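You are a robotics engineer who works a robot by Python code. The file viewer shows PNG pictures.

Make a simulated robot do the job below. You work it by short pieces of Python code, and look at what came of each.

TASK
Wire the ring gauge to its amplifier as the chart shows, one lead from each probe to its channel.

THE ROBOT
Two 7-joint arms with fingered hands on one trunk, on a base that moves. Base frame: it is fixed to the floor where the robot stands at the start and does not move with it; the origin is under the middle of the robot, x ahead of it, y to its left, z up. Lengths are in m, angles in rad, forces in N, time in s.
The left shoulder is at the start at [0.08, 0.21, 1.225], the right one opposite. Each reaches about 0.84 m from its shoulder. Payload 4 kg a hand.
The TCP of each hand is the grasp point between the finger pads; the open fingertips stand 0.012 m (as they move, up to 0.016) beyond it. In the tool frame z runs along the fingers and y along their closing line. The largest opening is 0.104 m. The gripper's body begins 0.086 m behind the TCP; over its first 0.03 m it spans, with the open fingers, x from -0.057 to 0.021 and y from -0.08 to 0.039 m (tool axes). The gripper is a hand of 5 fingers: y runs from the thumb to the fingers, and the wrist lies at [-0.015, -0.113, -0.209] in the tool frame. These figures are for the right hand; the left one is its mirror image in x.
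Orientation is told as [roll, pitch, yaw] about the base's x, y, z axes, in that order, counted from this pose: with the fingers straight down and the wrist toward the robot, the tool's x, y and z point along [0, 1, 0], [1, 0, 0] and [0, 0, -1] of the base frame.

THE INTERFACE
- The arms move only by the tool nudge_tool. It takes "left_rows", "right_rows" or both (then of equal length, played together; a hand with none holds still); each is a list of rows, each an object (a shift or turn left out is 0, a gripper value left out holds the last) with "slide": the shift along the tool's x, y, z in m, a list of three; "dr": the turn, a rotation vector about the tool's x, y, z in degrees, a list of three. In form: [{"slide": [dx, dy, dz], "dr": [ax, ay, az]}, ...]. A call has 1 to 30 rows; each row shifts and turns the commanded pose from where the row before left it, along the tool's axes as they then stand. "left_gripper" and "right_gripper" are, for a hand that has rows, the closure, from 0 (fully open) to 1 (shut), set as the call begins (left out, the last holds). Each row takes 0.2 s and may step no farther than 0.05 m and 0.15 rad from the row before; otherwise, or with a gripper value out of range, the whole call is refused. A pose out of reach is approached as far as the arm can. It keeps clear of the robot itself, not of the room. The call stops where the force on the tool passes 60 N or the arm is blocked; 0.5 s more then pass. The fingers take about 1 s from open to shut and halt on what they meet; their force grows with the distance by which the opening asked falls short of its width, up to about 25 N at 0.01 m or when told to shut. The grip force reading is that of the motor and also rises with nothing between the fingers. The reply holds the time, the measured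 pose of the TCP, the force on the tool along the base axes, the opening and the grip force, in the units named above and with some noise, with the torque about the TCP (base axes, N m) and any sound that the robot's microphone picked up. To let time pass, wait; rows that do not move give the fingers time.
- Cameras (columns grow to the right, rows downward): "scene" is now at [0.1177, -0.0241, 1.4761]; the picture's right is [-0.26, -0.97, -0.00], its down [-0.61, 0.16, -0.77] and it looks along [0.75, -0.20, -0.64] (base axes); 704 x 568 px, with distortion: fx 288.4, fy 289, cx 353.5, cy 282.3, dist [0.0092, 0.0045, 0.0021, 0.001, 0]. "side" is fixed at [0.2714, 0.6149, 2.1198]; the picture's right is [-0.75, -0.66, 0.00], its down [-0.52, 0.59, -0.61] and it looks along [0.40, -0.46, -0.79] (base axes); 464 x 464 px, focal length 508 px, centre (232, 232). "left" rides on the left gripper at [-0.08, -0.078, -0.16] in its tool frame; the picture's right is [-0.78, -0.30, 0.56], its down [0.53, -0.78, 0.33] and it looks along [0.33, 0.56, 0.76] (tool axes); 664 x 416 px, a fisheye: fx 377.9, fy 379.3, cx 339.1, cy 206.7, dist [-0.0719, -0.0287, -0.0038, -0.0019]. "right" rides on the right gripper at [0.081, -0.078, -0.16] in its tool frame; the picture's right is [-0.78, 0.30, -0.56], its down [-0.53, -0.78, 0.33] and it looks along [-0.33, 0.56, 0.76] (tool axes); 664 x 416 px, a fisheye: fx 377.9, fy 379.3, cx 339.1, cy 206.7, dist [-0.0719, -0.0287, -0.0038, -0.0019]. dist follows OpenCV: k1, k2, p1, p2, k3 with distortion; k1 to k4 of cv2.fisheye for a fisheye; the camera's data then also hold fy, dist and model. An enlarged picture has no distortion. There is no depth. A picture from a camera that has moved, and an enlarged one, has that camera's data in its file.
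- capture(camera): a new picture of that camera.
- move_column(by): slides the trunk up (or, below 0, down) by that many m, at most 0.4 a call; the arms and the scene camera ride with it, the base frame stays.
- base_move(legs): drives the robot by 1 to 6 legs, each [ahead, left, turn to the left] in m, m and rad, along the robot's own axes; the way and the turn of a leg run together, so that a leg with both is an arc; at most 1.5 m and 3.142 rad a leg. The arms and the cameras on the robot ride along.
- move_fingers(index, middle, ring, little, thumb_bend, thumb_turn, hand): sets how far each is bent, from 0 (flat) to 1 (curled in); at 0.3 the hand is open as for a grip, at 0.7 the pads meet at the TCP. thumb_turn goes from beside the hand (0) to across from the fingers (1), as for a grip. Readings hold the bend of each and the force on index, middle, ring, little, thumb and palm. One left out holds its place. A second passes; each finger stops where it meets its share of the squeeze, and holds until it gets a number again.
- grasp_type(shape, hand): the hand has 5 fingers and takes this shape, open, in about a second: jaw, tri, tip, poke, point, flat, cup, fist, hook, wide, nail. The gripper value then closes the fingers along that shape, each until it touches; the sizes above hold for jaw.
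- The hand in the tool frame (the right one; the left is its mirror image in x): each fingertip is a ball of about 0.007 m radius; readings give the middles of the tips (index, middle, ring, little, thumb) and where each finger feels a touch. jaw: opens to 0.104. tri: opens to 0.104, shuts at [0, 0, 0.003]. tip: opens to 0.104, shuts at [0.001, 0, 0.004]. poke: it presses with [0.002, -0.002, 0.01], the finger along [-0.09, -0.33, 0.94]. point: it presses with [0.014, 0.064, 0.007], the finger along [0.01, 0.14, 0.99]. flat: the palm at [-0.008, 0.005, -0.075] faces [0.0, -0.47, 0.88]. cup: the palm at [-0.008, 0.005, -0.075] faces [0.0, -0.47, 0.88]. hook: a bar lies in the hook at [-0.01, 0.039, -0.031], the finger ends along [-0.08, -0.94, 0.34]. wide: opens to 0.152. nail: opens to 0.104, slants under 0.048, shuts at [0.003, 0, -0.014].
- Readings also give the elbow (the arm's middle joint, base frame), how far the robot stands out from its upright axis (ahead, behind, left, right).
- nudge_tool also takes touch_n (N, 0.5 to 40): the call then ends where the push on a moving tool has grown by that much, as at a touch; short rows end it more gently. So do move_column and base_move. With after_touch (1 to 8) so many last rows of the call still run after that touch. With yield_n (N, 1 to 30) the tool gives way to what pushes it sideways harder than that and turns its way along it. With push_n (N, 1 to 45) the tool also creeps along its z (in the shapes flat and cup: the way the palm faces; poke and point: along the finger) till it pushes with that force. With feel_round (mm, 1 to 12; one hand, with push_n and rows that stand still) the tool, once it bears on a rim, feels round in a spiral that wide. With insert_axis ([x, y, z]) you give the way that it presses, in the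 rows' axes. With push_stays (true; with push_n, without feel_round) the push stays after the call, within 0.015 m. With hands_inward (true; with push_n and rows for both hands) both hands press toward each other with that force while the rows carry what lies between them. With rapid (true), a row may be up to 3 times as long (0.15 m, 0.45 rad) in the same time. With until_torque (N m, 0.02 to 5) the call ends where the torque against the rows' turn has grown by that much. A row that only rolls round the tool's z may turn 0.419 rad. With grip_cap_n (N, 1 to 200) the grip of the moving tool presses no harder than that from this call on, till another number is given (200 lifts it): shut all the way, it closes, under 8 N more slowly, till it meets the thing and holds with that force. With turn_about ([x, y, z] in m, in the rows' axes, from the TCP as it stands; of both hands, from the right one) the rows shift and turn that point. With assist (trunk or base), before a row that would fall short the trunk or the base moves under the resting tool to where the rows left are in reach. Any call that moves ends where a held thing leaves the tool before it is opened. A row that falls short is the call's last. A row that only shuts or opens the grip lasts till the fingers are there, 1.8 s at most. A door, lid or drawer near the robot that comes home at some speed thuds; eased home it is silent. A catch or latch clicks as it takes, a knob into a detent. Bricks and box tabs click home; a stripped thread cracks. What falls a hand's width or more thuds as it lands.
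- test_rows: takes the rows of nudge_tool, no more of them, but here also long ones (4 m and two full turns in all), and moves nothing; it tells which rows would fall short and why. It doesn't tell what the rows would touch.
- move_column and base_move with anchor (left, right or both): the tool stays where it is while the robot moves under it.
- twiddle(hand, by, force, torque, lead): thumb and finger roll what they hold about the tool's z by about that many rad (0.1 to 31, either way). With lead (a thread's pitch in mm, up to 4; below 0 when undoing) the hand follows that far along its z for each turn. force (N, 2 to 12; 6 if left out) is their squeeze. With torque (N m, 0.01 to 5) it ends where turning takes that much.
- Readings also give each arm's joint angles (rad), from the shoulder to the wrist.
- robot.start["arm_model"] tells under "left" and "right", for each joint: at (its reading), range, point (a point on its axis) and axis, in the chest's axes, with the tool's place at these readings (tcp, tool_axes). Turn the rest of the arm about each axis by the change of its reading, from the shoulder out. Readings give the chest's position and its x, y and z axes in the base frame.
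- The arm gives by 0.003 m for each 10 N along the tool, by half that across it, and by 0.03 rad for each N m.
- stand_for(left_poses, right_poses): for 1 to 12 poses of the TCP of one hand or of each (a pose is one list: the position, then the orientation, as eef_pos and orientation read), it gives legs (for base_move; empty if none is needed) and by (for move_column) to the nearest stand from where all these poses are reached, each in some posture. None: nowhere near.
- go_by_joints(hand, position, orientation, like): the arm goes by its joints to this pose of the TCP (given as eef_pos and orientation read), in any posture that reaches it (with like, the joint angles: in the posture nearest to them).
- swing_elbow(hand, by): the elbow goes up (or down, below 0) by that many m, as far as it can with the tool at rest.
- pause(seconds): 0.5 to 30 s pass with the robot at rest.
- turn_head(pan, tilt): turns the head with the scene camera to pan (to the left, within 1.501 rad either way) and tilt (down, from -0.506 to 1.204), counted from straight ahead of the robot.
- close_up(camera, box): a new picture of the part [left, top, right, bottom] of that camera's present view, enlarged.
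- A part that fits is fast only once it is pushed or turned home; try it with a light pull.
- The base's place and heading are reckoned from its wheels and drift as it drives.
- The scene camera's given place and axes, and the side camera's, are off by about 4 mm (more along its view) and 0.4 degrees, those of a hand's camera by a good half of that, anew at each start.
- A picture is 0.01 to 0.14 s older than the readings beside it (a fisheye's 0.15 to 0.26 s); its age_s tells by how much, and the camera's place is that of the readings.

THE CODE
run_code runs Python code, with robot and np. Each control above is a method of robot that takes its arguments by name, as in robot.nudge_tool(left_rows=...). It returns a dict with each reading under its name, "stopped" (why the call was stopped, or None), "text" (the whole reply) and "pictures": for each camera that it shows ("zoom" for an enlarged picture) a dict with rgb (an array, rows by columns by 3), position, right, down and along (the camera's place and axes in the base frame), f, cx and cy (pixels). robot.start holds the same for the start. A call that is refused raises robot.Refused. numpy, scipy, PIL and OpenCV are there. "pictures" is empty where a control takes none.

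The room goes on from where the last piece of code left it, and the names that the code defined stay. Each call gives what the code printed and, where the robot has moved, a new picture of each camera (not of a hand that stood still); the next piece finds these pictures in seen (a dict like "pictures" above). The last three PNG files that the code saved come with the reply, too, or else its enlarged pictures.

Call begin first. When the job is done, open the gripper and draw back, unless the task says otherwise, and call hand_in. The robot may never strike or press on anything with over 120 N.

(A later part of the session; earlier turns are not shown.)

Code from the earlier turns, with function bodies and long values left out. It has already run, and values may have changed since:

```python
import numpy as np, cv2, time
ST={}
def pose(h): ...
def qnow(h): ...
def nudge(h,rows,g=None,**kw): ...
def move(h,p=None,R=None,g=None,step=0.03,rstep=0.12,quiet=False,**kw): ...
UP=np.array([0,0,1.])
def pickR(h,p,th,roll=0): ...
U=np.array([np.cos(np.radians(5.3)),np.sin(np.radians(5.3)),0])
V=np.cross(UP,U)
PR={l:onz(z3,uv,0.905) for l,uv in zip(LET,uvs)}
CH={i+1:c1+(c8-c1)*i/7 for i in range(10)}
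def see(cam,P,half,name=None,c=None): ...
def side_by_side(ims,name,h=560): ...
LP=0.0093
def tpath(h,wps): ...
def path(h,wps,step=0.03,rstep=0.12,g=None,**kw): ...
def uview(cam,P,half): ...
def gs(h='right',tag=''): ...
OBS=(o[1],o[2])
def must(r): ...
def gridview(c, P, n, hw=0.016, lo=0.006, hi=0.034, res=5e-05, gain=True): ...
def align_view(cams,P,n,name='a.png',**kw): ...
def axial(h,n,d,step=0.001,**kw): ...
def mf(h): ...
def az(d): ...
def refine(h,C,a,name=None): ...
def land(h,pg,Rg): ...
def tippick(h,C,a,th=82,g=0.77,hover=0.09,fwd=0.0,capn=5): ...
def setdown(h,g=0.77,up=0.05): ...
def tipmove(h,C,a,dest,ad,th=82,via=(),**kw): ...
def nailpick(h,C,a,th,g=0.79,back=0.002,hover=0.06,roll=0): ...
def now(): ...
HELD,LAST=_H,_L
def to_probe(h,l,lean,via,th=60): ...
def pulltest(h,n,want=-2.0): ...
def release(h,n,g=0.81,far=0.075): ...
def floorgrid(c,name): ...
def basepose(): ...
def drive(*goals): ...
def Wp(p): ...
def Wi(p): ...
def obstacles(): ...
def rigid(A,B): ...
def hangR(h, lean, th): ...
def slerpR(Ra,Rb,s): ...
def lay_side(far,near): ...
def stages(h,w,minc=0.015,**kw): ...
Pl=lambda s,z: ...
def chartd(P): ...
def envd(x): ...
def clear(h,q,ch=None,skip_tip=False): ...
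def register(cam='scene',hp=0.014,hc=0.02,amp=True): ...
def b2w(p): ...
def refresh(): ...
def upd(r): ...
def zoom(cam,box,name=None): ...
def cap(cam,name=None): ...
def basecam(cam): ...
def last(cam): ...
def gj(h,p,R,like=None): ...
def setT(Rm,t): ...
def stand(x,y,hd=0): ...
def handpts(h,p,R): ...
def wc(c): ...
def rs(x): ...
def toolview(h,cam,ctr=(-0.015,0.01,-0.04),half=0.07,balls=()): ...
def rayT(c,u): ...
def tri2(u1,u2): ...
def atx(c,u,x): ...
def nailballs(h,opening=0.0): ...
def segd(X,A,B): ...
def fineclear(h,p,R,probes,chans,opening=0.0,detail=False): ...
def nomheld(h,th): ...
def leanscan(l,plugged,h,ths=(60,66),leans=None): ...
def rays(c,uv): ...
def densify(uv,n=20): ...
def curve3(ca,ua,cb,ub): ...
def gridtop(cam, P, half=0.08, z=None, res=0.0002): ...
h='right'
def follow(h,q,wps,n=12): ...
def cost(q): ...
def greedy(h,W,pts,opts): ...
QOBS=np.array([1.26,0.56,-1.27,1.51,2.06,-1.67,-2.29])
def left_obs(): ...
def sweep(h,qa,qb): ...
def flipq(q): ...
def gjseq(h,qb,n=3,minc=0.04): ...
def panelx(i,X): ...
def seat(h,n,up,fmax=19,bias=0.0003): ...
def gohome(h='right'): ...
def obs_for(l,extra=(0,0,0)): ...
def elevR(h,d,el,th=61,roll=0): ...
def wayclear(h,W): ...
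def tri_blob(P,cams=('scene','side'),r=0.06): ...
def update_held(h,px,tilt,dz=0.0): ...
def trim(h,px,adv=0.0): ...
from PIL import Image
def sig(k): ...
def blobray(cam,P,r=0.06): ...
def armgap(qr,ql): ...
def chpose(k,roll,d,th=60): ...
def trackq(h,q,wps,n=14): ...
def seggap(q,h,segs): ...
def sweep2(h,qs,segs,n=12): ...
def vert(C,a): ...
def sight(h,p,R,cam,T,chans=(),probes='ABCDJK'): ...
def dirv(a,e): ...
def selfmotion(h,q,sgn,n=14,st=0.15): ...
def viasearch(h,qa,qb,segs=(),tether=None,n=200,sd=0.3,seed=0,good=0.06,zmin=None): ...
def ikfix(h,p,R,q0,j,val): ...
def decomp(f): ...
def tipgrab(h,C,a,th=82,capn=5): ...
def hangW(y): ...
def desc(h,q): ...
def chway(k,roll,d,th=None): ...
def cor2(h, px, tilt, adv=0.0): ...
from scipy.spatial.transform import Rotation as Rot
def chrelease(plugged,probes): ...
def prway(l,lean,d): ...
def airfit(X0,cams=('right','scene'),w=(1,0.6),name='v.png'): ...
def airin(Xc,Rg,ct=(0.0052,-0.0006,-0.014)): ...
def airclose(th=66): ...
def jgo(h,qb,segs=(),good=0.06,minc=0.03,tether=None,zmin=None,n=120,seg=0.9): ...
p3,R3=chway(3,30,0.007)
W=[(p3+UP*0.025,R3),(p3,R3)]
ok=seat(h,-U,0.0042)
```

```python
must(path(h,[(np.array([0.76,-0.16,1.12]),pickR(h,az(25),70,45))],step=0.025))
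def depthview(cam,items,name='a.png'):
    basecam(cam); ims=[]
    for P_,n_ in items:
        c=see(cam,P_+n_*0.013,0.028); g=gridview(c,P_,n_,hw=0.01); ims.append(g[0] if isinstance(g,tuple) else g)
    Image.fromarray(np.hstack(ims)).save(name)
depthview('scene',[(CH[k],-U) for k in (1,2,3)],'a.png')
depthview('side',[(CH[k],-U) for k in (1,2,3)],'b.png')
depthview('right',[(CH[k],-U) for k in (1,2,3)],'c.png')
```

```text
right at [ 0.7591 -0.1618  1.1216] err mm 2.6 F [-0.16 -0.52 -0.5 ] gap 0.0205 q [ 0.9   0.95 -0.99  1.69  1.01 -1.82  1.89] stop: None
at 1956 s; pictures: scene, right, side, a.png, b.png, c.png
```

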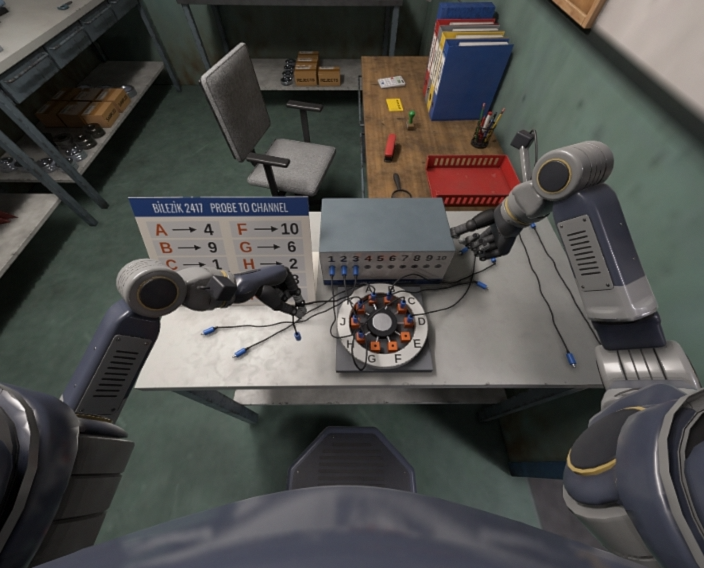

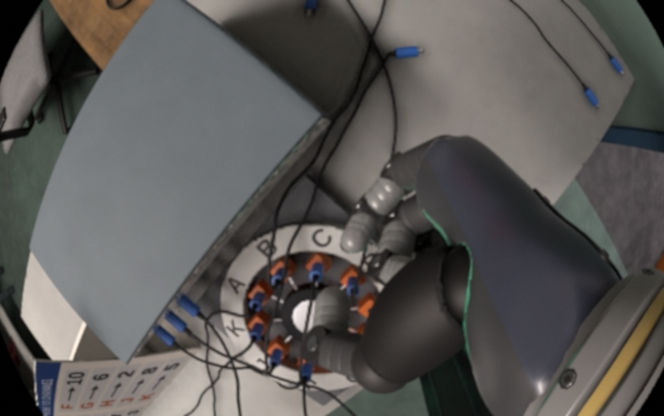

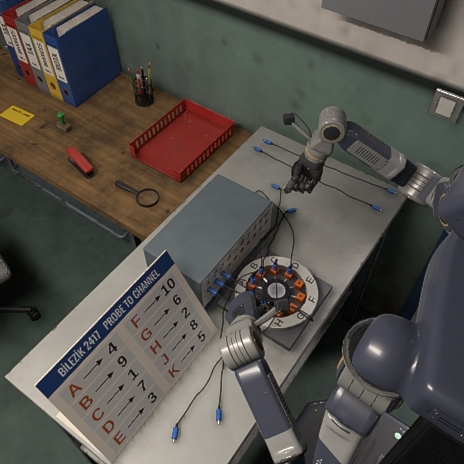

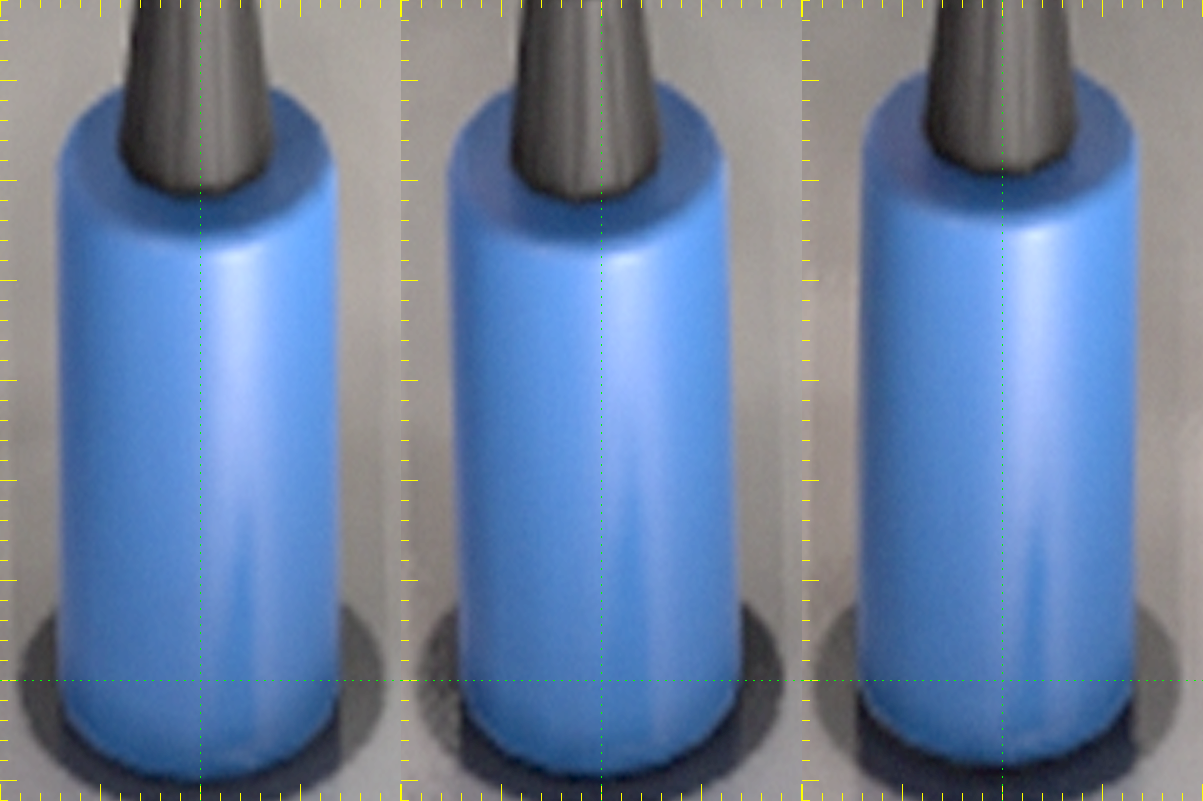

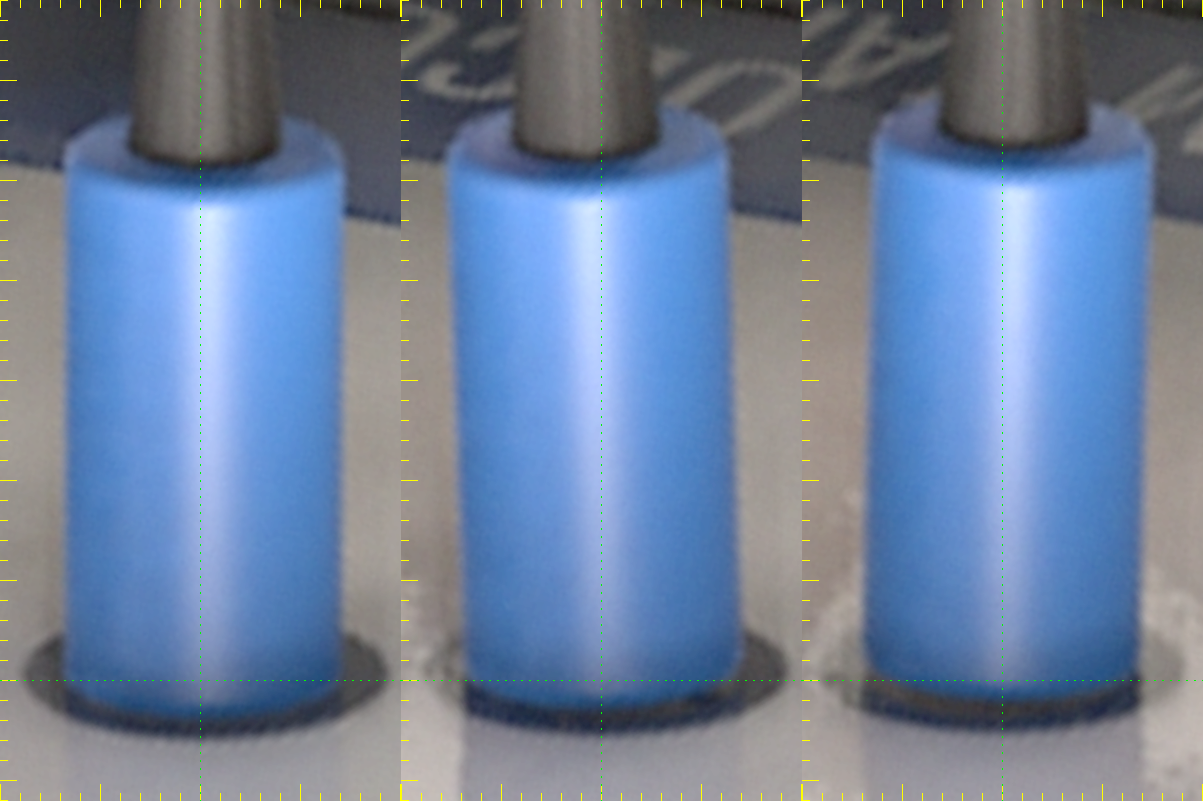

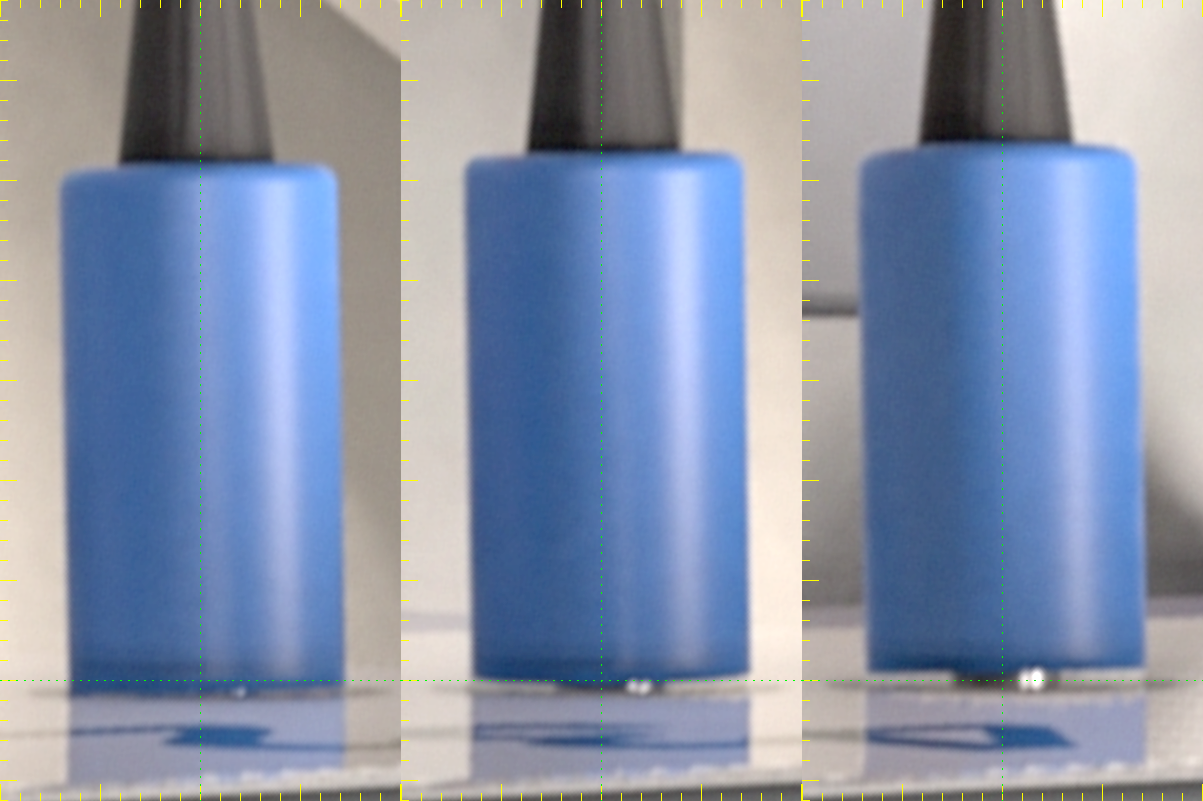

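```python
import inspect
print(now())
names='upd pose qnow mf gs az azof pickR probeR elevR slerpR aimR pinT nomheld move nudge path tpath stages must gj gjseq ik iks fk clear wayclear fineclear register basecam see uview gridtop spot refine findplug inhand tri_blob side_by_side shape tippick tipmove setdown nailpick align_view update_held trim seat pulltest release axial obs_for trackq armgap sweep2 viasearch jgo ikfix chway prway cor2 chrelease tipgrab hangW airfit airin airclose vert sight depthview decomp'.split()
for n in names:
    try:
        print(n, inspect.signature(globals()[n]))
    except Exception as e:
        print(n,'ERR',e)
```

```text
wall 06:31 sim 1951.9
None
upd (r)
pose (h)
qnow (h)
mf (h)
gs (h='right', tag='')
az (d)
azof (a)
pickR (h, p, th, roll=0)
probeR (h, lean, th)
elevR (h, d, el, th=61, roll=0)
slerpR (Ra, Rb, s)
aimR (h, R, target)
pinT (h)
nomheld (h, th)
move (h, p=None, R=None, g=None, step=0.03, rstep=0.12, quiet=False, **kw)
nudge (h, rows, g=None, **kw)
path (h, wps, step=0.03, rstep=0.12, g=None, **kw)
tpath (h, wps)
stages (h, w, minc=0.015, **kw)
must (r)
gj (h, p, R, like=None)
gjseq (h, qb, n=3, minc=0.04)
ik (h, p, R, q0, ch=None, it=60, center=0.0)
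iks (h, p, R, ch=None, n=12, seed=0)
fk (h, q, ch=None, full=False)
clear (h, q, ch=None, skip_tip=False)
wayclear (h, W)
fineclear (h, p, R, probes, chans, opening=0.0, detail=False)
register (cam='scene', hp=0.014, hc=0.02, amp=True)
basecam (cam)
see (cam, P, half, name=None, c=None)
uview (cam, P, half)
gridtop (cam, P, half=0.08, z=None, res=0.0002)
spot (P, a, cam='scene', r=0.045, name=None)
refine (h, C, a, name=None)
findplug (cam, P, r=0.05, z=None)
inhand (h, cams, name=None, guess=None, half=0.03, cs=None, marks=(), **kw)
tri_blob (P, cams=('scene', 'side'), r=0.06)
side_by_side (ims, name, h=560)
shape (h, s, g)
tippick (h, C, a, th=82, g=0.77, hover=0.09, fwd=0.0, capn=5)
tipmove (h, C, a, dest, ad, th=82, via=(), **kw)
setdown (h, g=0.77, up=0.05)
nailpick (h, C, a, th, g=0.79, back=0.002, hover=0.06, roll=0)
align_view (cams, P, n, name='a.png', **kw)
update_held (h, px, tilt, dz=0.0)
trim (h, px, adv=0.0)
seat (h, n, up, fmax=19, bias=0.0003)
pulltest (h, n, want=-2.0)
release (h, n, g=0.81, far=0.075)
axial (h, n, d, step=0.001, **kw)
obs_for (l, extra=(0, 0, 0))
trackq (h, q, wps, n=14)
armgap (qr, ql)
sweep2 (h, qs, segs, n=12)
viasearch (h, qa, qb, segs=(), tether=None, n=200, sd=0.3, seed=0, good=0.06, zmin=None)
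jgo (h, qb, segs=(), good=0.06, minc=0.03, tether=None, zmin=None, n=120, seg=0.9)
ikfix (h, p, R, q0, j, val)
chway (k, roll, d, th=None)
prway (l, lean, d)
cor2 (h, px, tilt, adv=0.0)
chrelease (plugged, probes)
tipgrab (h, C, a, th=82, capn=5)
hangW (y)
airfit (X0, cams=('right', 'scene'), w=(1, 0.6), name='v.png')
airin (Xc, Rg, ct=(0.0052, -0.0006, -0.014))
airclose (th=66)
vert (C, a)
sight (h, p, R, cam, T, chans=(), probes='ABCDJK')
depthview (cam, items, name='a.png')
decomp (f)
at 1956 s; pictures: none, as the robot has not moved
```

```python
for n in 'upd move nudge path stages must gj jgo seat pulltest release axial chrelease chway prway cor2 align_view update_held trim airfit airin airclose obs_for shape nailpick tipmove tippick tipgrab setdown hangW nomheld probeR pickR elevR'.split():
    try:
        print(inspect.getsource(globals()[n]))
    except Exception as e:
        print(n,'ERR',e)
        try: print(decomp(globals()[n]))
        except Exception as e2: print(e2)
```

```text
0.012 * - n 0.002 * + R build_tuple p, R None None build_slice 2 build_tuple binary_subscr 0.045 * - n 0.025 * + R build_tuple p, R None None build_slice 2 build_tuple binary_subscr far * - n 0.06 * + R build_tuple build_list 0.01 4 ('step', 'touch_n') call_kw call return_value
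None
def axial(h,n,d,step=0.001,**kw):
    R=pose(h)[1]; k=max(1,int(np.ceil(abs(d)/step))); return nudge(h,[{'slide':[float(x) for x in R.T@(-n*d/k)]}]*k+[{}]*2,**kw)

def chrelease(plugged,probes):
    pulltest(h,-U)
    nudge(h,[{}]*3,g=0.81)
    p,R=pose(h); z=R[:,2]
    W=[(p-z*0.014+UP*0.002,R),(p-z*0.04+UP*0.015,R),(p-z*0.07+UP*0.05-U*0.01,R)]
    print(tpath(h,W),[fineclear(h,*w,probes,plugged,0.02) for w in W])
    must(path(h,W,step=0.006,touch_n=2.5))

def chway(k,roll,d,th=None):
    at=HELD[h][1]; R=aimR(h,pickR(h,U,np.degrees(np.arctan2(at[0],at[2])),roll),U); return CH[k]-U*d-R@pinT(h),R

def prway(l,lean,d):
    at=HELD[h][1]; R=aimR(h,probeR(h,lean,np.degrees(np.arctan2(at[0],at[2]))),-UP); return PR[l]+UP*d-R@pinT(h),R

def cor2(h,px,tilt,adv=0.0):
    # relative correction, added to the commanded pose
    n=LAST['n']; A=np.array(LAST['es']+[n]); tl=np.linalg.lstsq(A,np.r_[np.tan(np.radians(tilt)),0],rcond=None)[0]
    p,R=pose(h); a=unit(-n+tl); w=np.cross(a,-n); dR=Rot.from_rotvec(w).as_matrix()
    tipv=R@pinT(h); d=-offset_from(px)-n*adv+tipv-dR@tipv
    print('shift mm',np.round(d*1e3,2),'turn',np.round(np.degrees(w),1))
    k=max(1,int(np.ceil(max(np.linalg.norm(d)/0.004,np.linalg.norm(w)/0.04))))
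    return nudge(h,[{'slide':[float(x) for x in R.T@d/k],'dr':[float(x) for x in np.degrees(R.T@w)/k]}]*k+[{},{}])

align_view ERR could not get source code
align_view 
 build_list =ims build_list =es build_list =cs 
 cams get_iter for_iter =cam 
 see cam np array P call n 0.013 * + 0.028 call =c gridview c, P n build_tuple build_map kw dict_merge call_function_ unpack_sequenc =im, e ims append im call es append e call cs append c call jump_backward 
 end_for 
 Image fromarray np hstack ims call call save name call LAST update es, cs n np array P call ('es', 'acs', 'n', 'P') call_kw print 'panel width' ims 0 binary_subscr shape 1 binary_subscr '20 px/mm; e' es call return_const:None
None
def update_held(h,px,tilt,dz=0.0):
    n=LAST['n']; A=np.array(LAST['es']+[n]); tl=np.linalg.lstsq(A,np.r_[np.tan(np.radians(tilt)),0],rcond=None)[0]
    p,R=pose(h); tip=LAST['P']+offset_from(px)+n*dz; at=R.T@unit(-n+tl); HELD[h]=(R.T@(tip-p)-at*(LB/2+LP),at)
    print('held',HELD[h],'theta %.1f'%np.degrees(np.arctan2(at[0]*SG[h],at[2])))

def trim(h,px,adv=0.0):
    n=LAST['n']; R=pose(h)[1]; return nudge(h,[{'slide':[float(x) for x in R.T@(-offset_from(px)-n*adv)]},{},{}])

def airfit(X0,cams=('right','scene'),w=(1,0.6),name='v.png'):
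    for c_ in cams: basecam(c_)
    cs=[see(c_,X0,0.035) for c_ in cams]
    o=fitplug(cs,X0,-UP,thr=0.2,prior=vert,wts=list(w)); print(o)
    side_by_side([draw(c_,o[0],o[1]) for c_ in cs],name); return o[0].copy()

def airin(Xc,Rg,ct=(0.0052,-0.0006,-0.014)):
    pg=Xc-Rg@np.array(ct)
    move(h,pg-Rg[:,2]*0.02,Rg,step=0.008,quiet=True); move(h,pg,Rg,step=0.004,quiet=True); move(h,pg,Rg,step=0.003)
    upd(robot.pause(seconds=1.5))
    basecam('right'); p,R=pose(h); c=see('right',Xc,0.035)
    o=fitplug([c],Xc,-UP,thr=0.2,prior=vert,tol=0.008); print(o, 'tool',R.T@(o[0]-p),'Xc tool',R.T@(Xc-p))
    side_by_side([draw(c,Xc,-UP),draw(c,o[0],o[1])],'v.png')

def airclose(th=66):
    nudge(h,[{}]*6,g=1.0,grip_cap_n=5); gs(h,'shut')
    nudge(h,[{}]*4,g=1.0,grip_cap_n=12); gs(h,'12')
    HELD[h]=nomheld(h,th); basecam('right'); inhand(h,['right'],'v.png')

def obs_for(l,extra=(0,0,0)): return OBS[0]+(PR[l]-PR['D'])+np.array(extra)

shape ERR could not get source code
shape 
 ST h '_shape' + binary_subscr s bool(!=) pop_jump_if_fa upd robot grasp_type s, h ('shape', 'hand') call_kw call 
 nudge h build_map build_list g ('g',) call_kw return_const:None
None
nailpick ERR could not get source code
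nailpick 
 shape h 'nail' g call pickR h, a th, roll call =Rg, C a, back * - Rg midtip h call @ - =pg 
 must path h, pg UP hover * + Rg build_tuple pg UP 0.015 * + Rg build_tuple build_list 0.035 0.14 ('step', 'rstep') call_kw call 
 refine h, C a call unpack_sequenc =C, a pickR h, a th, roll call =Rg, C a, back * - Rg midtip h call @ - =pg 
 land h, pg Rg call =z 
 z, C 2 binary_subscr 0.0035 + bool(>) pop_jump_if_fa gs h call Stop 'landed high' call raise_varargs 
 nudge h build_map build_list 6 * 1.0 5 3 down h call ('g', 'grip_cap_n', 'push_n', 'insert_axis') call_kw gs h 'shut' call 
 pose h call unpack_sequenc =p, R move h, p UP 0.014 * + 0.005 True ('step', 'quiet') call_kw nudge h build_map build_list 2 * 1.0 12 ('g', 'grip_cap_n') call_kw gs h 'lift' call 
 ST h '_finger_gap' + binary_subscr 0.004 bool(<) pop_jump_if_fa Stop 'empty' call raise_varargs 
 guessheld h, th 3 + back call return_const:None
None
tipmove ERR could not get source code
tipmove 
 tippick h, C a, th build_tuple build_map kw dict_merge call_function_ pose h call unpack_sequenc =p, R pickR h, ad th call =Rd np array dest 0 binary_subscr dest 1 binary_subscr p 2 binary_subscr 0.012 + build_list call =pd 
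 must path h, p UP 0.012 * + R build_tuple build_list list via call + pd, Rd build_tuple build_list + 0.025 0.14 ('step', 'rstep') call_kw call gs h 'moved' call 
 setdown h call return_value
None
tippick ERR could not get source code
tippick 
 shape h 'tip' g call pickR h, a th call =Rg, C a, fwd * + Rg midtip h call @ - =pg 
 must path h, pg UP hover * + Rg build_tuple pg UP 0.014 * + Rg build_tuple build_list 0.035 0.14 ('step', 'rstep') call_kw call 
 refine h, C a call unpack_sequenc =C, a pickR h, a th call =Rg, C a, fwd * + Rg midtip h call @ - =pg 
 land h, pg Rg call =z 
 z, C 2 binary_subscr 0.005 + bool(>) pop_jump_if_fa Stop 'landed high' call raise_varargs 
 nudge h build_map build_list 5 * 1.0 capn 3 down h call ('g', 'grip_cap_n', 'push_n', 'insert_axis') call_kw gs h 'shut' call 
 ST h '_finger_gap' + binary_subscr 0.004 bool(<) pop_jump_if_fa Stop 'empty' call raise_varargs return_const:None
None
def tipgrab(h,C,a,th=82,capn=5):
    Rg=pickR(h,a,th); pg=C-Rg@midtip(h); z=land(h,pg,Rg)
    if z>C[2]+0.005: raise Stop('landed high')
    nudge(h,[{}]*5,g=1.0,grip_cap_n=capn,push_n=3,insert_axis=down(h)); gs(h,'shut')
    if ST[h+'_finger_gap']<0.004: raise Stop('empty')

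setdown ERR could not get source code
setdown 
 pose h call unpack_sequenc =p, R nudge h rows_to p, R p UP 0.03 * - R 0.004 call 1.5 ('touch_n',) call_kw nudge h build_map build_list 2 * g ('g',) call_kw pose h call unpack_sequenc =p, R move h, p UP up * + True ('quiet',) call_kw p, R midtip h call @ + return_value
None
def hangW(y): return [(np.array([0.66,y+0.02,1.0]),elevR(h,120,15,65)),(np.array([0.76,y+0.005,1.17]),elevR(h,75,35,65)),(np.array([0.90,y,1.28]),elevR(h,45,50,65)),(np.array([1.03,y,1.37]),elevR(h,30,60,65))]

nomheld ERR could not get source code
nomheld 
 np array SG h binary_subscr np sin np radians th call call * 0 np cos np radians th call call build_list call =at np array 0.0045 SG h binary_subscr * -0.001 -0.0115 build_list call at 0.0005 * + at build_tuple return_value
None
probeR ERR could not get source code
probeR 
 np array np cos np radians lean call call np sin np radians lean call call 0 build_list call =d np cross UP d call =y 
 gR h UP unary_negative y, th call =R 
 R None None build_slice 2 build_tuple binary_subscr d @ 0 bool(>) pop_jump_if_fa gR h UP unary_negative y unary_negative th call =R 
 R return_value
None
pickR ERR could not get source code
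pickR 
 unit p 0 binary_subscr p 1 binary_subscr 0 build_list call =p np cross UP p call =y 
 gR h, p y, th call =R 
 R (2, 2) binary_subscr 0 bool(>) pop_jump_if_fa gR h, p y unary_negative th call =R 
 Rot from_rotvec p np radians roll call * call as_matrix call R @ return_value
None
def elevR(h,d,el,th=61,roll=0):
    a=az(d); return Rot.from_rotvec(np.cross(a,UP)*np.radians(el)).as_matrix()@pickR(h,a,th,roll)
at 1956 s; pictures: none, as the robot has not moved
```

```python
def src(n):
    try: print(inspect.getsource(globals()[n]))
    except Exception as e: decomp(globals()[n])
for n in 'move nudge path stages must gj jgo seat pulltest release tri_blob inhand depthview fineclear'.split(): src(n)
```

```text
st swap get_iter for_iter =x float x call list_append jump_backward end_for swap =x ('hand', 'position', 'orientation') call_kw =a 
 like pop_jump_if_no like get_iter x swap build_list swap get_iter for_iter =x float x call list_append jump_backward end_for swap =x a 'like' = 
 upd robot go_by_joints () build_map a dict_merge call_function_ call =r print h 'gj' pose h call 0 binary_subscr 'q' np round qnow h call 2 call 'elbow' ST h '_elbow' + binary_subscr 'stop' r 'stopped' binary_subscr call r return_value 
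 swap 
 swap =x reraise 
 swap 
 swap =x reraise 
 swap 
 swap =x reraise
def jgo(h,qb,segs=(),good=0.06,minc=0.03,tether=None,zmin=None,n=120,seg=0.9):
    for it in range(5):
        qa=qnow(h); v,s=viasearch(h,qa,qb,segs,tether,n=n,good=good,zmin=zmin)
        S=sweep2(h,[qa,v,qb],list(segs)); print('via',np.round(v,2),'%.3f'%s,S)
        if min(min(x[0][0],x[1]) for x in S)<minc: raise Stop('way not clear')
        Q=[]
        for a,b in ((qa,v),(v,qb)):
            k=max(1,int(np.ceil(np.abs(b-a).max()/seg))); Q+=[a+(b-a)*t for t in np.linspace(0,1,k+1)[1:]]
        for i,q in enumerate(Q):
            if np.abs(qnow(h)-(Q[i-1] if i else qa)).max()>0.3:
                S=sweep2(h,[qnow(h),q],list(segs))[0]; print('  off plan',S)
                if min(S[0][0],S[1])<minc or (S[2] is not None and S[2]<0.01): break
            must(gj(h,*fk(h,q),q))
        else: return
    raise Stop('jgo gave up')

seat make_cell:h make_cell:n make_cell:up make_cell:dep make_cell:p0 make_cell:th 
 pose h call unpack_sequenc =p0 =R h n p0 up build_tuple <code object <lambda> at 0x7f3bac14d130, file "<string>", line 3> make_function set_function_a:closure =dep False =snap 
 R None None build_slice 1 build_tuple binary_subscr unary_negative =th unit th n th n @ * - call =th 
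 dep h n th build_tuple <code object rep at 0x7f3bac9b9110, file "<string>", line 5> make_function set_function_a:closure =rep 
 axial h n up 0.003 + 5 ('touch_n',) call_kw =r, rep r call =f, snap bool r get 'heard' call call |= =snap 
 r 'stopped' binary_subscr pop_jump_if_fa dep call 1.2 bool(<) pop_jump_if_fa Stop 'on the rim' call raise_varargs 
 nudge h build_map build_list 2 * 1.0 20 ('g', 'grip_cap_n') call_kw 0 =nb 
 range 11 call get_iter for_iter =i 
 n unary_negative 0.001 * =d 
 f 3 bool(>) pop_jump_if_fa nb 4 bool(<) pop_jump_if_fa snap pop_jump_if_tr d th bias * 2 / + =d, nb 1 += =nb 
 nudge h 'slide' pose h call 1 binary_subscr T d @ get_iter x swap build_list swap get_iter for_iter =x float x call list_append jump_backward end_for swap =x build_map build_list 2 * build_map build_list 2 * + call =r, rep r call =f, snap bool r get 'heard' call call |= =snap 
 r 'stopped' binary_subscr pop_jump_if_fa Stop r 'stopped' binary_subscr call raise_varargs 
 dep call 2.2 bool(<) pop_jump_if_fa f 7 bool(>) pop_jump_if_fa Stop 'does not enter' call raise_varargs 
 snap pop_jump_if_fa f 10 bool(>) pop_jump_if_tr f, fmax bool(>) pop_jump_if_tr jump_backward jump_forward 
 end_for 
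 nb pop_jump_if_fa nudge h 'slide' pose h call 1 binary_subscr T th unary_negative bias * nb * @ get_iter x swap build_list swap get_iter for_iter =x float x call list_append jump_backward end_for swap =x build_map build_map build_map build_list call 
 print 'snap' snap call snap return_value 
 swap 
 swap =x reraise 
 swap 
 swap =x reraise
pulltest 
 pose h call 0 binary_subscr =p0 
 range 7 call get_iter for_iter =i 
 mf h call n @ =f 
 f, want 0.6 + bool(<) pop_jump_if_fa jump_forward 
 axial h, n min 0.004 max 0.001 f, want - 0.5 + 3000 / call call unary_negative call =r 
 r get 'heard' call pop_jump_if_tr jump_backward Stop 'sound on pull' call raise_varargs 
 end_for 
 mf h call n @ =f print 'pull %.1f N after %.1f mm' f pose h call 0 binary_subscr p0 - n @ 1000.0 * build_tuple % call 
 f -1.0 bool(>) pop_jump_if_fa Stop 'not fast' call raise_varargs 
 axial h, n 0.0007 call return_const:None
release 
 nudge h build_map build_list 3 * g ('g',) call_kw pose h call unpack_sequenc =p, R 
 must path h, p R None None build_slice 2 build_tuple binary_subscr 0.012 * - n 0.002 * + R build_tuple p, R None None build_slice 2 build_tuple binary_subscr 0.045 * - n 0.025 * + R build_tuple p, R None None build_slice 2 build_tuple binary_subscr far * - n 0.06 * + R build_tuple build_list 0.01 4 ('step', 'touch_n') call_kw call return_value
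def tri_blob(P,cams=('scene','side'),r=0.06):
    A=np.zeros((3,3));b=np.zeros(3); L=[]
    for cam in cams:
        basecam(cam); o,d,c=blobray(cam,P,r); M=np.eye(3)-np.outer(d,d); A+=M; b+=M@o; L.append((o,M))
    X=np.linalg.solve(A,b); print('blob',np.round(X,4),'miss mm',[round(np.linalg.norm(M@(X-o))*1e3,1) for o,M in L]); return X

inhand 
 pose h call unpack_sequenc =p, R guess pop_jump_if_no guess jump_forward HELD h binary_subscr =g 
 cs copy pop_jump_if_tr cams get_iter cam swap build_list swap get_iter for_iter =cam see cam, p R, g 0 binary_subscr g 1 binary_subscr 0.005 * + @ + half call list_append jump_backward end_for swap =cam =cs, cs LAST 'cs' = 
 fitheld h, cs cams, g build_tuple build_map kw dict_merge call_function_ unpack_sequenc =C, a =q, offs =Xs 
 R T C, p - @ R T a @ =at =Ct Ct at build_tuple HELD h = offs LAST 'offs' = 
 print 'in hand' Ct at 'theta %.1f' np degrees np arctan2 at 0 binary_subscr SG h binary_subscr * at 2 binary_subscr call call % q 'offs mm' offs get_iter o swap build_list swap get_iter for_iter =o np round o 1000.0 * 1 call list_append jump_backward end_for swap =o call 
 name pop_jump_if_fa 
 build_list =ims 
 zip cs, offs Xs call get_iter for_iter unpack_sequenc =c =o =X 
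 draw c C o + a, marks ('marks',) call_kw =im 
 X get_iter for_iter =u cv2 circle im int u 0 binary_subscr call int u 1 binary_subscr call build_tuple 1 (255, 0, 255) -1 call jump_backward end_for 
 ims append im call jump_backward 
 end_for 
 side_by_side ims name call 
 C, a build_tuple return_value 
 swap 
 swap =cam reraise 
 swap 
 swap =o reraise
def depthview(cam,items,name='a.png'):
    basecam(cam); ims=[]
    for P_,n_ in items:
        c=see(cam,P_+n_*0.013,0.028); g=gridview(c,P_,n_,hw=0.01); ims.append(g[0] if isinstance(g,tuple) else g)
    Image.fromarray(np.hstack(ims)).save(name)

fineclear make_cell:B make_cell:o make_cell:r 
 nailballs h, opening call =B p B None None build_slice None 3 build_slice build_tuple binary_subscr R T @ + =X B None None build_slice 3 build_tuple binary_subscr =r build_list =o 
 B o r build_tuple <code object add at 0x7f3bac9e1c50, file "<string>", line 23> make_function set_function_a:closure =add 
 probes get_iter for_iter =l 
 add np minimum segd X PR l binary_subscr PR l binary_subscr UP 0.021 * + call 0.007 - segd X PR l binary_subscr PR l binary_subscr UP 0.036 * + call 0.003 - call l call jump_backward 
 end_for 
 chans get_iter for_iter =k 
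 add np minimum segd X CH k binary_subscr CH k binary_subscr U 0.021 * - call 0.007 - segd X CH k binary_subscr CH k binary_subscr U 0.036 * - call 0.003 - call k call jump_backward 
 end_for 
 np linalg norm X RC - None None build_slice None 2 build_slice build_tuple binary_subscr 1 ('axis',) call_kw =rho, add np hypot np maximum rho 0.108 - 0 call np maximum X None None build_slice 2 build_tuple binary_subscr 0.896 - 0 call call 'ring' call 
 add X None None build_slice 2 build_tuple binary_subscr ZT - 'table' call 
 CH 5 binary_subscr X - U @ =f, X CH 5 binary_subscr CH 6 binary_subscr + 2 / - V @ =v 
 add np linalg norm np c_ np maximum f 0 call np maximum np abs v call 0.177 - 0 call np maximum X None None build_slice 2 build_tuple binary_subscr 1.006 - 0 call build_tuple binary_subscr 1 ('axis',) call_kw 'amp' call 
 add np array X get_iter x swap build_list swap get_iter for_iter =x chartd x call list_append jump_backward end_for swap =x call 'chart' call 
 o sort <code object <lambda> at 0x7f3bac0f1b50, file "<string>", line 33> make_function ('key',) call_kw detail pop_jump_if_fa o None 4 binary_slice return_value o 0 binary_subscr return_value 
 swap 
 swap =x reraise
at 1956 s; pictures: none, as the robot has not moved
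```

```python
c1=basecam('scene'); c2=basecam('side')
print(type(c1), list(c1.keys()) if isinstance(c1,dict) else None)
a=see('scene',np.array([0.68,0.0,0.93]),0.28); b=see('side',np.array([0.68,0.0,0.93]),0.35)
Image.fromarray(a['rgb']).save('a.png'); Image.fromarray(b['rgb']).save('b.png')
print({k:np.round(v,4) for k,v in PR.items()}); print({k:np.round(v,4) for k,v in CH.items()})
print(OBS, QOBS)
```

```text
<class 'dict'> ['position', 'right', 'down', 'along', 'f', 'cx', 'cy', 'fy', 'dist', 'model', 'age_s', 'rgb']
{'A': array([ 0.7334, -0.0075,  0.8955]), 'B': array([ 0.7378, -0.0506,  0.8954]), 'C': array([ 0.7156, -0.0884,  0.8955]), 'D': array([ 0.6756, -0.106 ,  0.8956]), 'E': array([ 0.6331, -0.0966,  0.8958]), 'F': array([ 0.6044, -0.064 ,  0.8958]), 'G': array([ 0.6001, -0.0207,  0.8958]), 'H': array([0.6223, 0.017 , 0.8956]), 'J': array([0.6621, 0.0345, 0.8955]), 'K': array([0.7044, 0.0249, 0.8957])}
{1: array([0.7941, 0.1098, 0.9442]), 2: array([0.7976, 0.0777, 0.9441]), 3: array([0.8009, 0.0462, 0.9439]), 4: array([0.8041, 0.0137, 0.944 ]), 5: array([ 0.8075, -0.0182,  0.944 ]), 6: array([ 0.8106, -0.0503,  0.944 ]), 7: array([ 0.8139, -0.0821,  0.9439]), 8: array([ 0.817 , -0.1141,  0.9441]), 9: array([ 0.8202, -0.1464,  0.9441]), 10: array([ 0.8237, -0.1785,  0.944 ])}
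(array([0.6646, 0.0748, 1.0757]), array([[ 0.6762, -0.6085,  0.4154],
       [-0.0657, -0.6113, -0.7887],
       [ 0.7338,  0.506 , -0.4533]])) [ 1.26  0.56 -1.27  1.51  2.06 -1.67 -2.29]
at 1956 s; pictures: a.png, b.png
```

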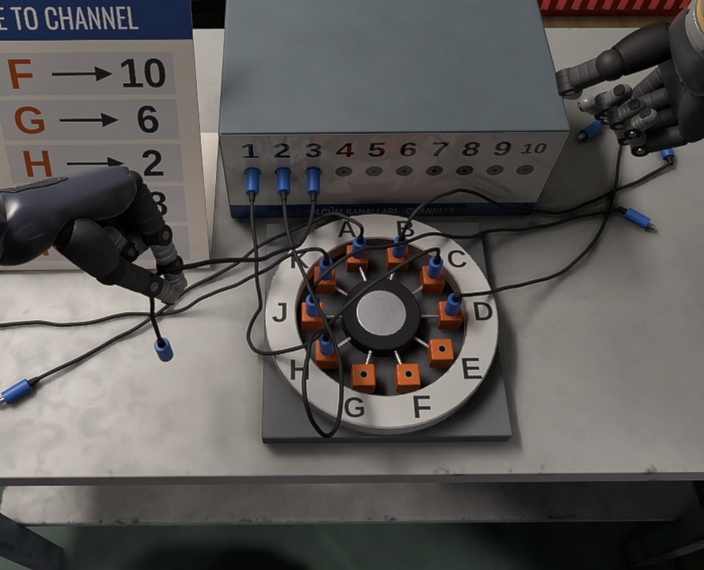

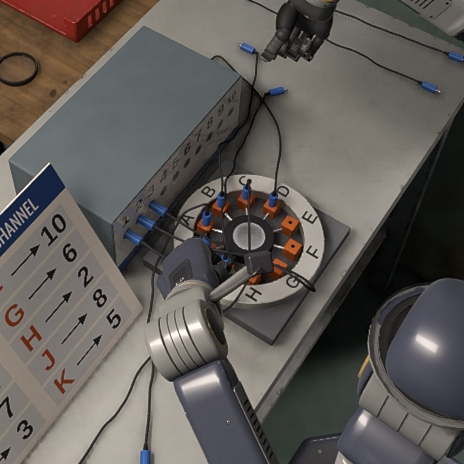

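```python
print(HELD[h], pose(h), qnow(h), ST[h+'_finger_gap'], ST[h+'_shape'])
ps,Rs=chway(3,30,-LP+0.0008); z=Rs[:,2]
W=[(ps-z*0.07+UP*0.05-U*0.01,Rs),(ps-z*0.04+UP*0.015,Rs),(ps-z*0.014+UP*0.002,Rs),(ps,Rs)]
print(W[0][0],tpath(h,W),[fineclear(h,*w,'ABCDHJK',[1,2],0.02) for w in W])
print(np.degrees(Rot.from_matrix(pose(h)[1].T@Rs).magnitude()))
```

```text
(array([ 0.0041, -0.0029, -0.0101]), array([ 0.911, -0.053,  0.409])) (array([ 0.7591, -0.1618,  1.1216]), array([[ 0.9545,  0.297 ,  0.0271],
       [ 0.1776, -0.6389,  0.7485],
       [ 0.2396, -0.7096, -0.6626]])) [ 0.902  0.951 -0.99   1.688  1.011 -1.824  1.89 ] 0.0205 nail
[0.7518 0.0134 1.0391] every row is in reach [(0.0547, 'amp', 0), (0.0254, 'amp', 0), (0.0147, 'amp', 0), (0.0075, 2, 4)]
28.57777013818265
at 1956 s; pictures: scene, side
```

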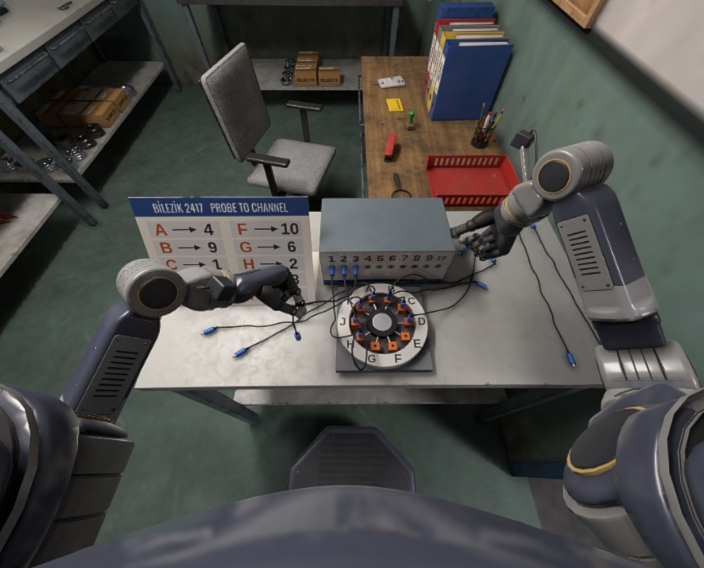

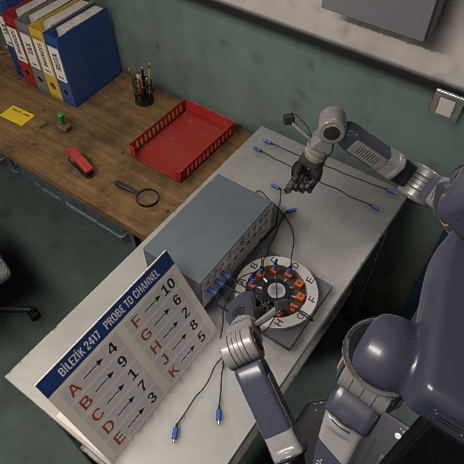

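```python
must(path(h,[(W[0][0]+UP*0.04-V*0.02,Rs),W[0]],step=0.03))
must(path(h,W[1:],step=0.006,touch_n=2.5))
gs(h); print(mf(h), ps, pose(h)[0])
basecam('right'); basecam('side')
side_by_side([see('right',CH[3]-U*0.012,0.04)['rgb'],see('side',CH[3]-U*0.012,0.05)['rgb']],'a.png')
```

```text
right at [0.7517 0.0155 1.0372] err mm 2.9 F [0.72 0.97 0.  ] gap 0.0205 q [ 0.25  0.89 -1.22  1.58  0.49 -1.85  2.82] stop: None
right at [0.7886 0.0495 0.9343] err mm 2.6 F [0.1  0.01 1.5 ] gap 0.0205 q [ 0.11  0.83 -1.25  1.2   0.42 -1.5   2.81] stop: None
 gap 0.0205 f [0.1, 0.0, 0.0, 0.0, 0.0, 0.1] tips [ 0.0029  0.0168 -0.0135] [ 0.0026 -0.0178 -0.0157] touch None 
[0.1  0.01 1.5 ] [0.7872 0.0478 0.9331] [0.7886 0.0495 0.9343]
at 1964 s; pictures: scene, right, side, a.png
```

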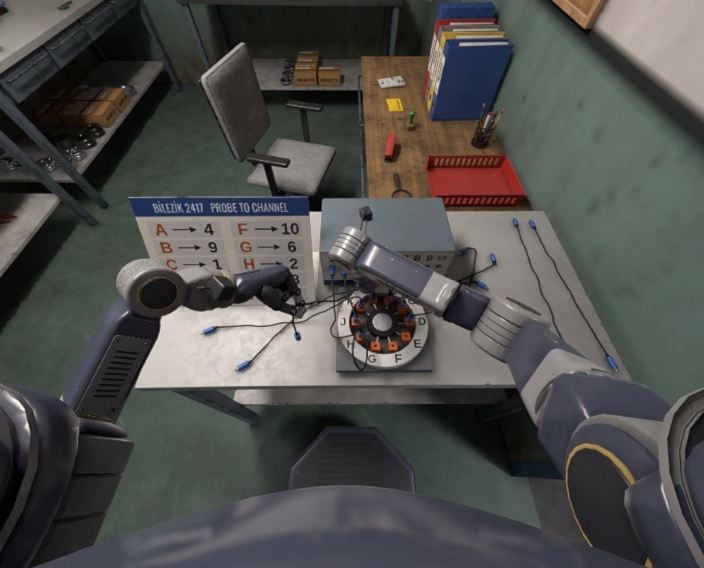

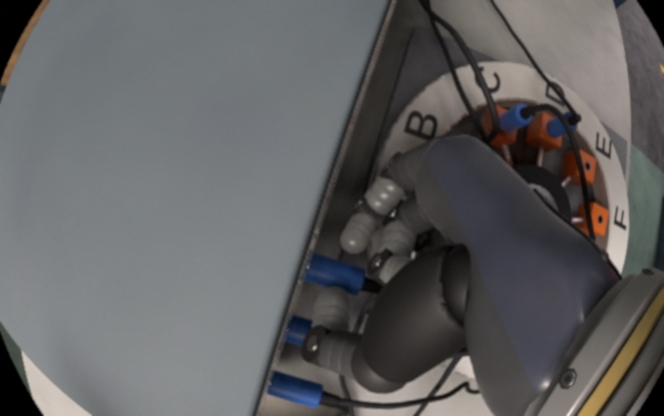

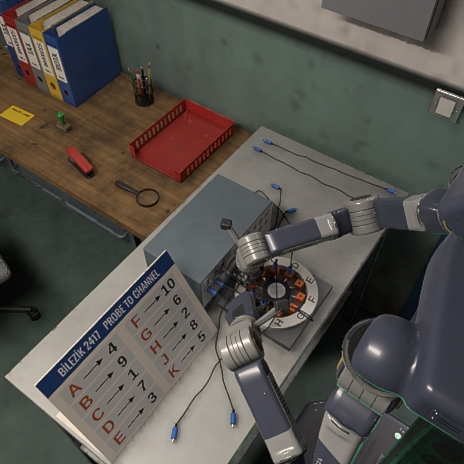

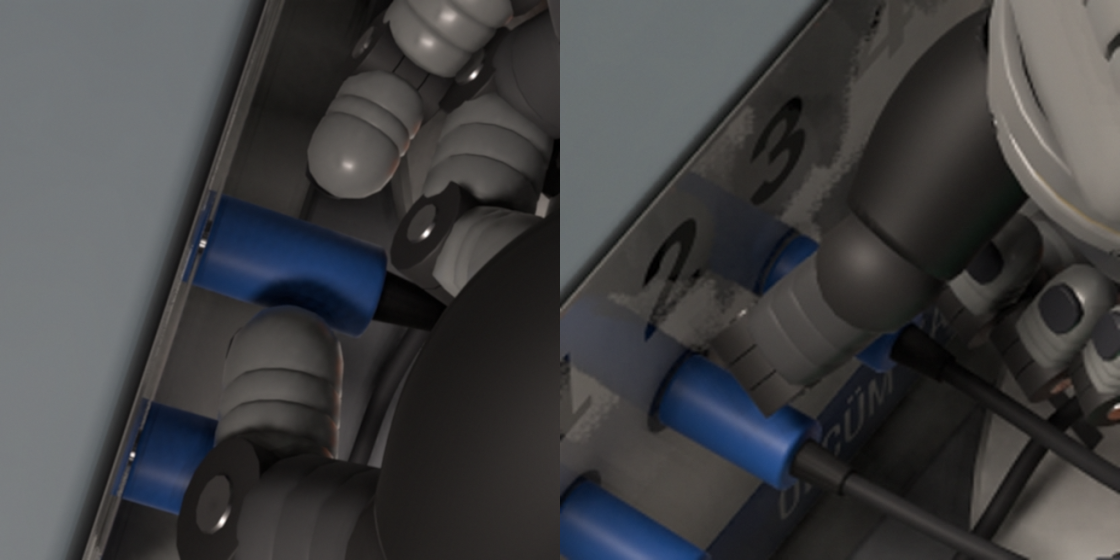

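```python
move(h,ps,Rs,step=0.002)
nudge(h,[{}]*5,g=1.0,grip_cap_n=5); gs(h,'shut'); print(mf(h))
nudge(h,[{}]*3,g=1.0,grip_cap_n=20); gs(h,'20'); print(mf(h))
p0=pose(h)[0]
for i in range(7):
    r=axial(h,-U,0.001); f=mf(h); print(i,'dep %.2f'%((pose(h)[0]-p0)@U*1e3),'F',f,'ax %.1f'%(-f@U),r.get('heard'),r['stopped'])
    if -f@U>14.5: break
basecam('right'); Image.fromarray(see('right',CH[3]-U*0.012,0.03)['rgb']).save('a.png')
```

```text
right at [0.7873 0.0458 0.9345] err mm 2.5 deg 0.3 F [0.24 0.72 2.  ] stop: None
shut gap 0.0057 f [6.1, 0.1, 0.0, 0.0, 8.4, 0.0] tips [ 0.0045  0.0093 -0.0132] [ 0.0032 -0.0153 -0.0145] touch [[0.0018, 0.0038, -0.0088], None, None, None, [0.0056, -0.0102, -0.011]] 
[0.04 0.85 2.85]
20 gap 0.0043 f [18.5, 0.1, 0.0, 0.1, 21.9, 0.0] tips [ 0.0026  0.0084 -0.0126] [ 0.003  -0.0141 -0.0133] touch [[0.0001, 0.0024, -0.0078], None, None, None, [0.004, -0.0096, -0.0079]] 
[-0.67  1.42  3.11]
0 dep 0.00 F [-1.98  1.93  4.23] ax 1.8 None None
1 dep 0.10 F [-3.85  1.91  4.95] ax 3.6 None None
2 dep 0.20 F [-5.28  1.02  2.83] ax 5.1 None None
3 dep 0.41 F [-7.93  0.66  2.95] ax 7.8 None None
4 dep -0.29 F [-8.92  0.71  3.02] ax 8.8 None None
5 dep -0.19 F [-10.15  -0.31   3.1 ] ax 10.1 None None
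6 dep 0.01 F [-11.78  -0.27   3.95] ax 11.7 None None
at 1974 s; pictures: scene, right, side, a.png
```

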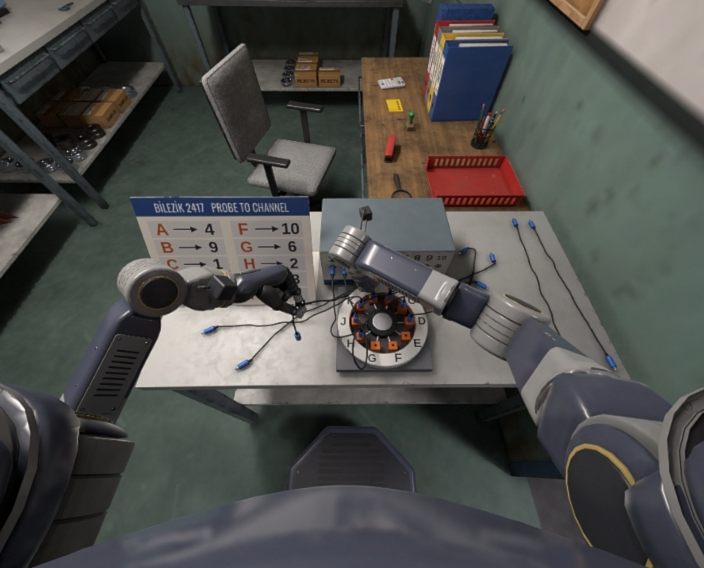

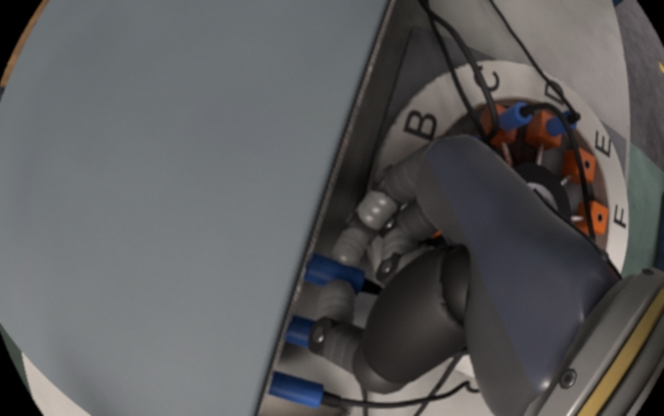

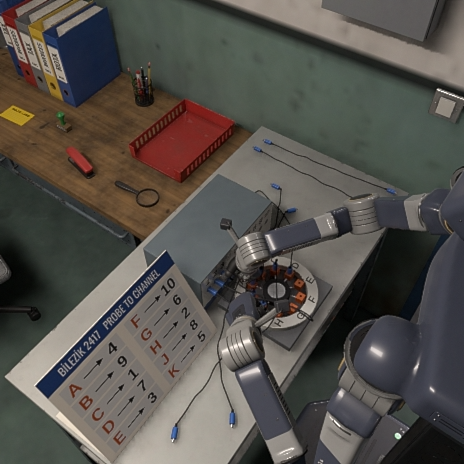

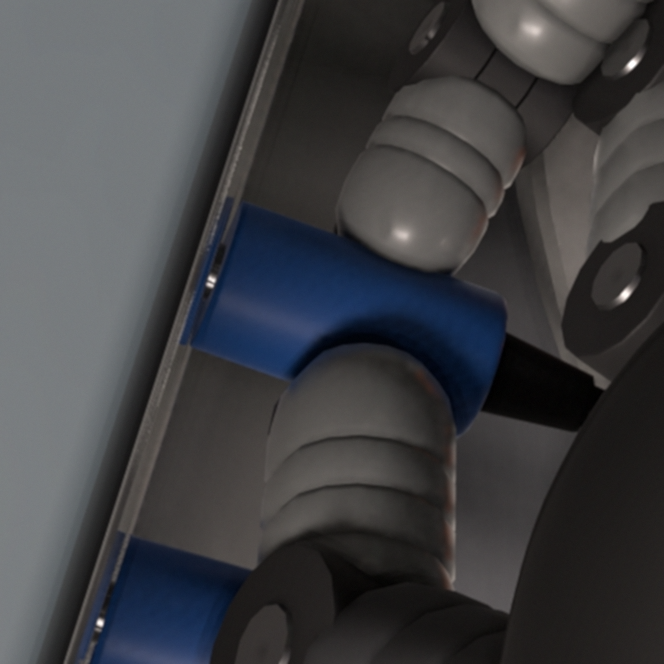

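```python
ia=see('right',CH[3]-U*0.003,0.012)['rgb']
for i in range(5):
    r=axial(h,-U,0.001); f=mf(h); print(i,'dep %.2f'%((pose(h)[0]-p0)@U*1e3),'F',f,'ax %.1f'%(-f@U),r.get('heard'),r['stopped'])
    if -f@U>16.5: break
gs(h)
basecam('right'); ib=see('right',CH[3]-U*0.003,0.012)['rgb']; side_by_side([ia,ib],'a.png')
```

```text
0 dep 1.81 F [-12.95  -0.09   3.53] ax 12.9 None None
1 dep 1.91 F [-14.09  -0.56   4.  ] ax 14.1 None None
2 dep 2.21 F [-15.25  -0.7    3.76] ax 15.2 None None
3 dep 3.71 F [-15.88  -0.6    4.37] ax 15.9 None None
4 dep 3.80 F [-16.45  -0.93   3.95] ax 16.5 None None
 gap 0.0044 f [22.4, 0.0, 0.1, 0.0, 24.5, 0.0] tips [ 0.0024  0.009  -0.012 ] [ 0.0009 -0.0139 -0.0142] touch [[0.0016, 0.0046, -0.0089], None, None, None, [0.0029, -0.0093, -0.0099]]
at 1978 s; pictures: scene, side, a.png
```

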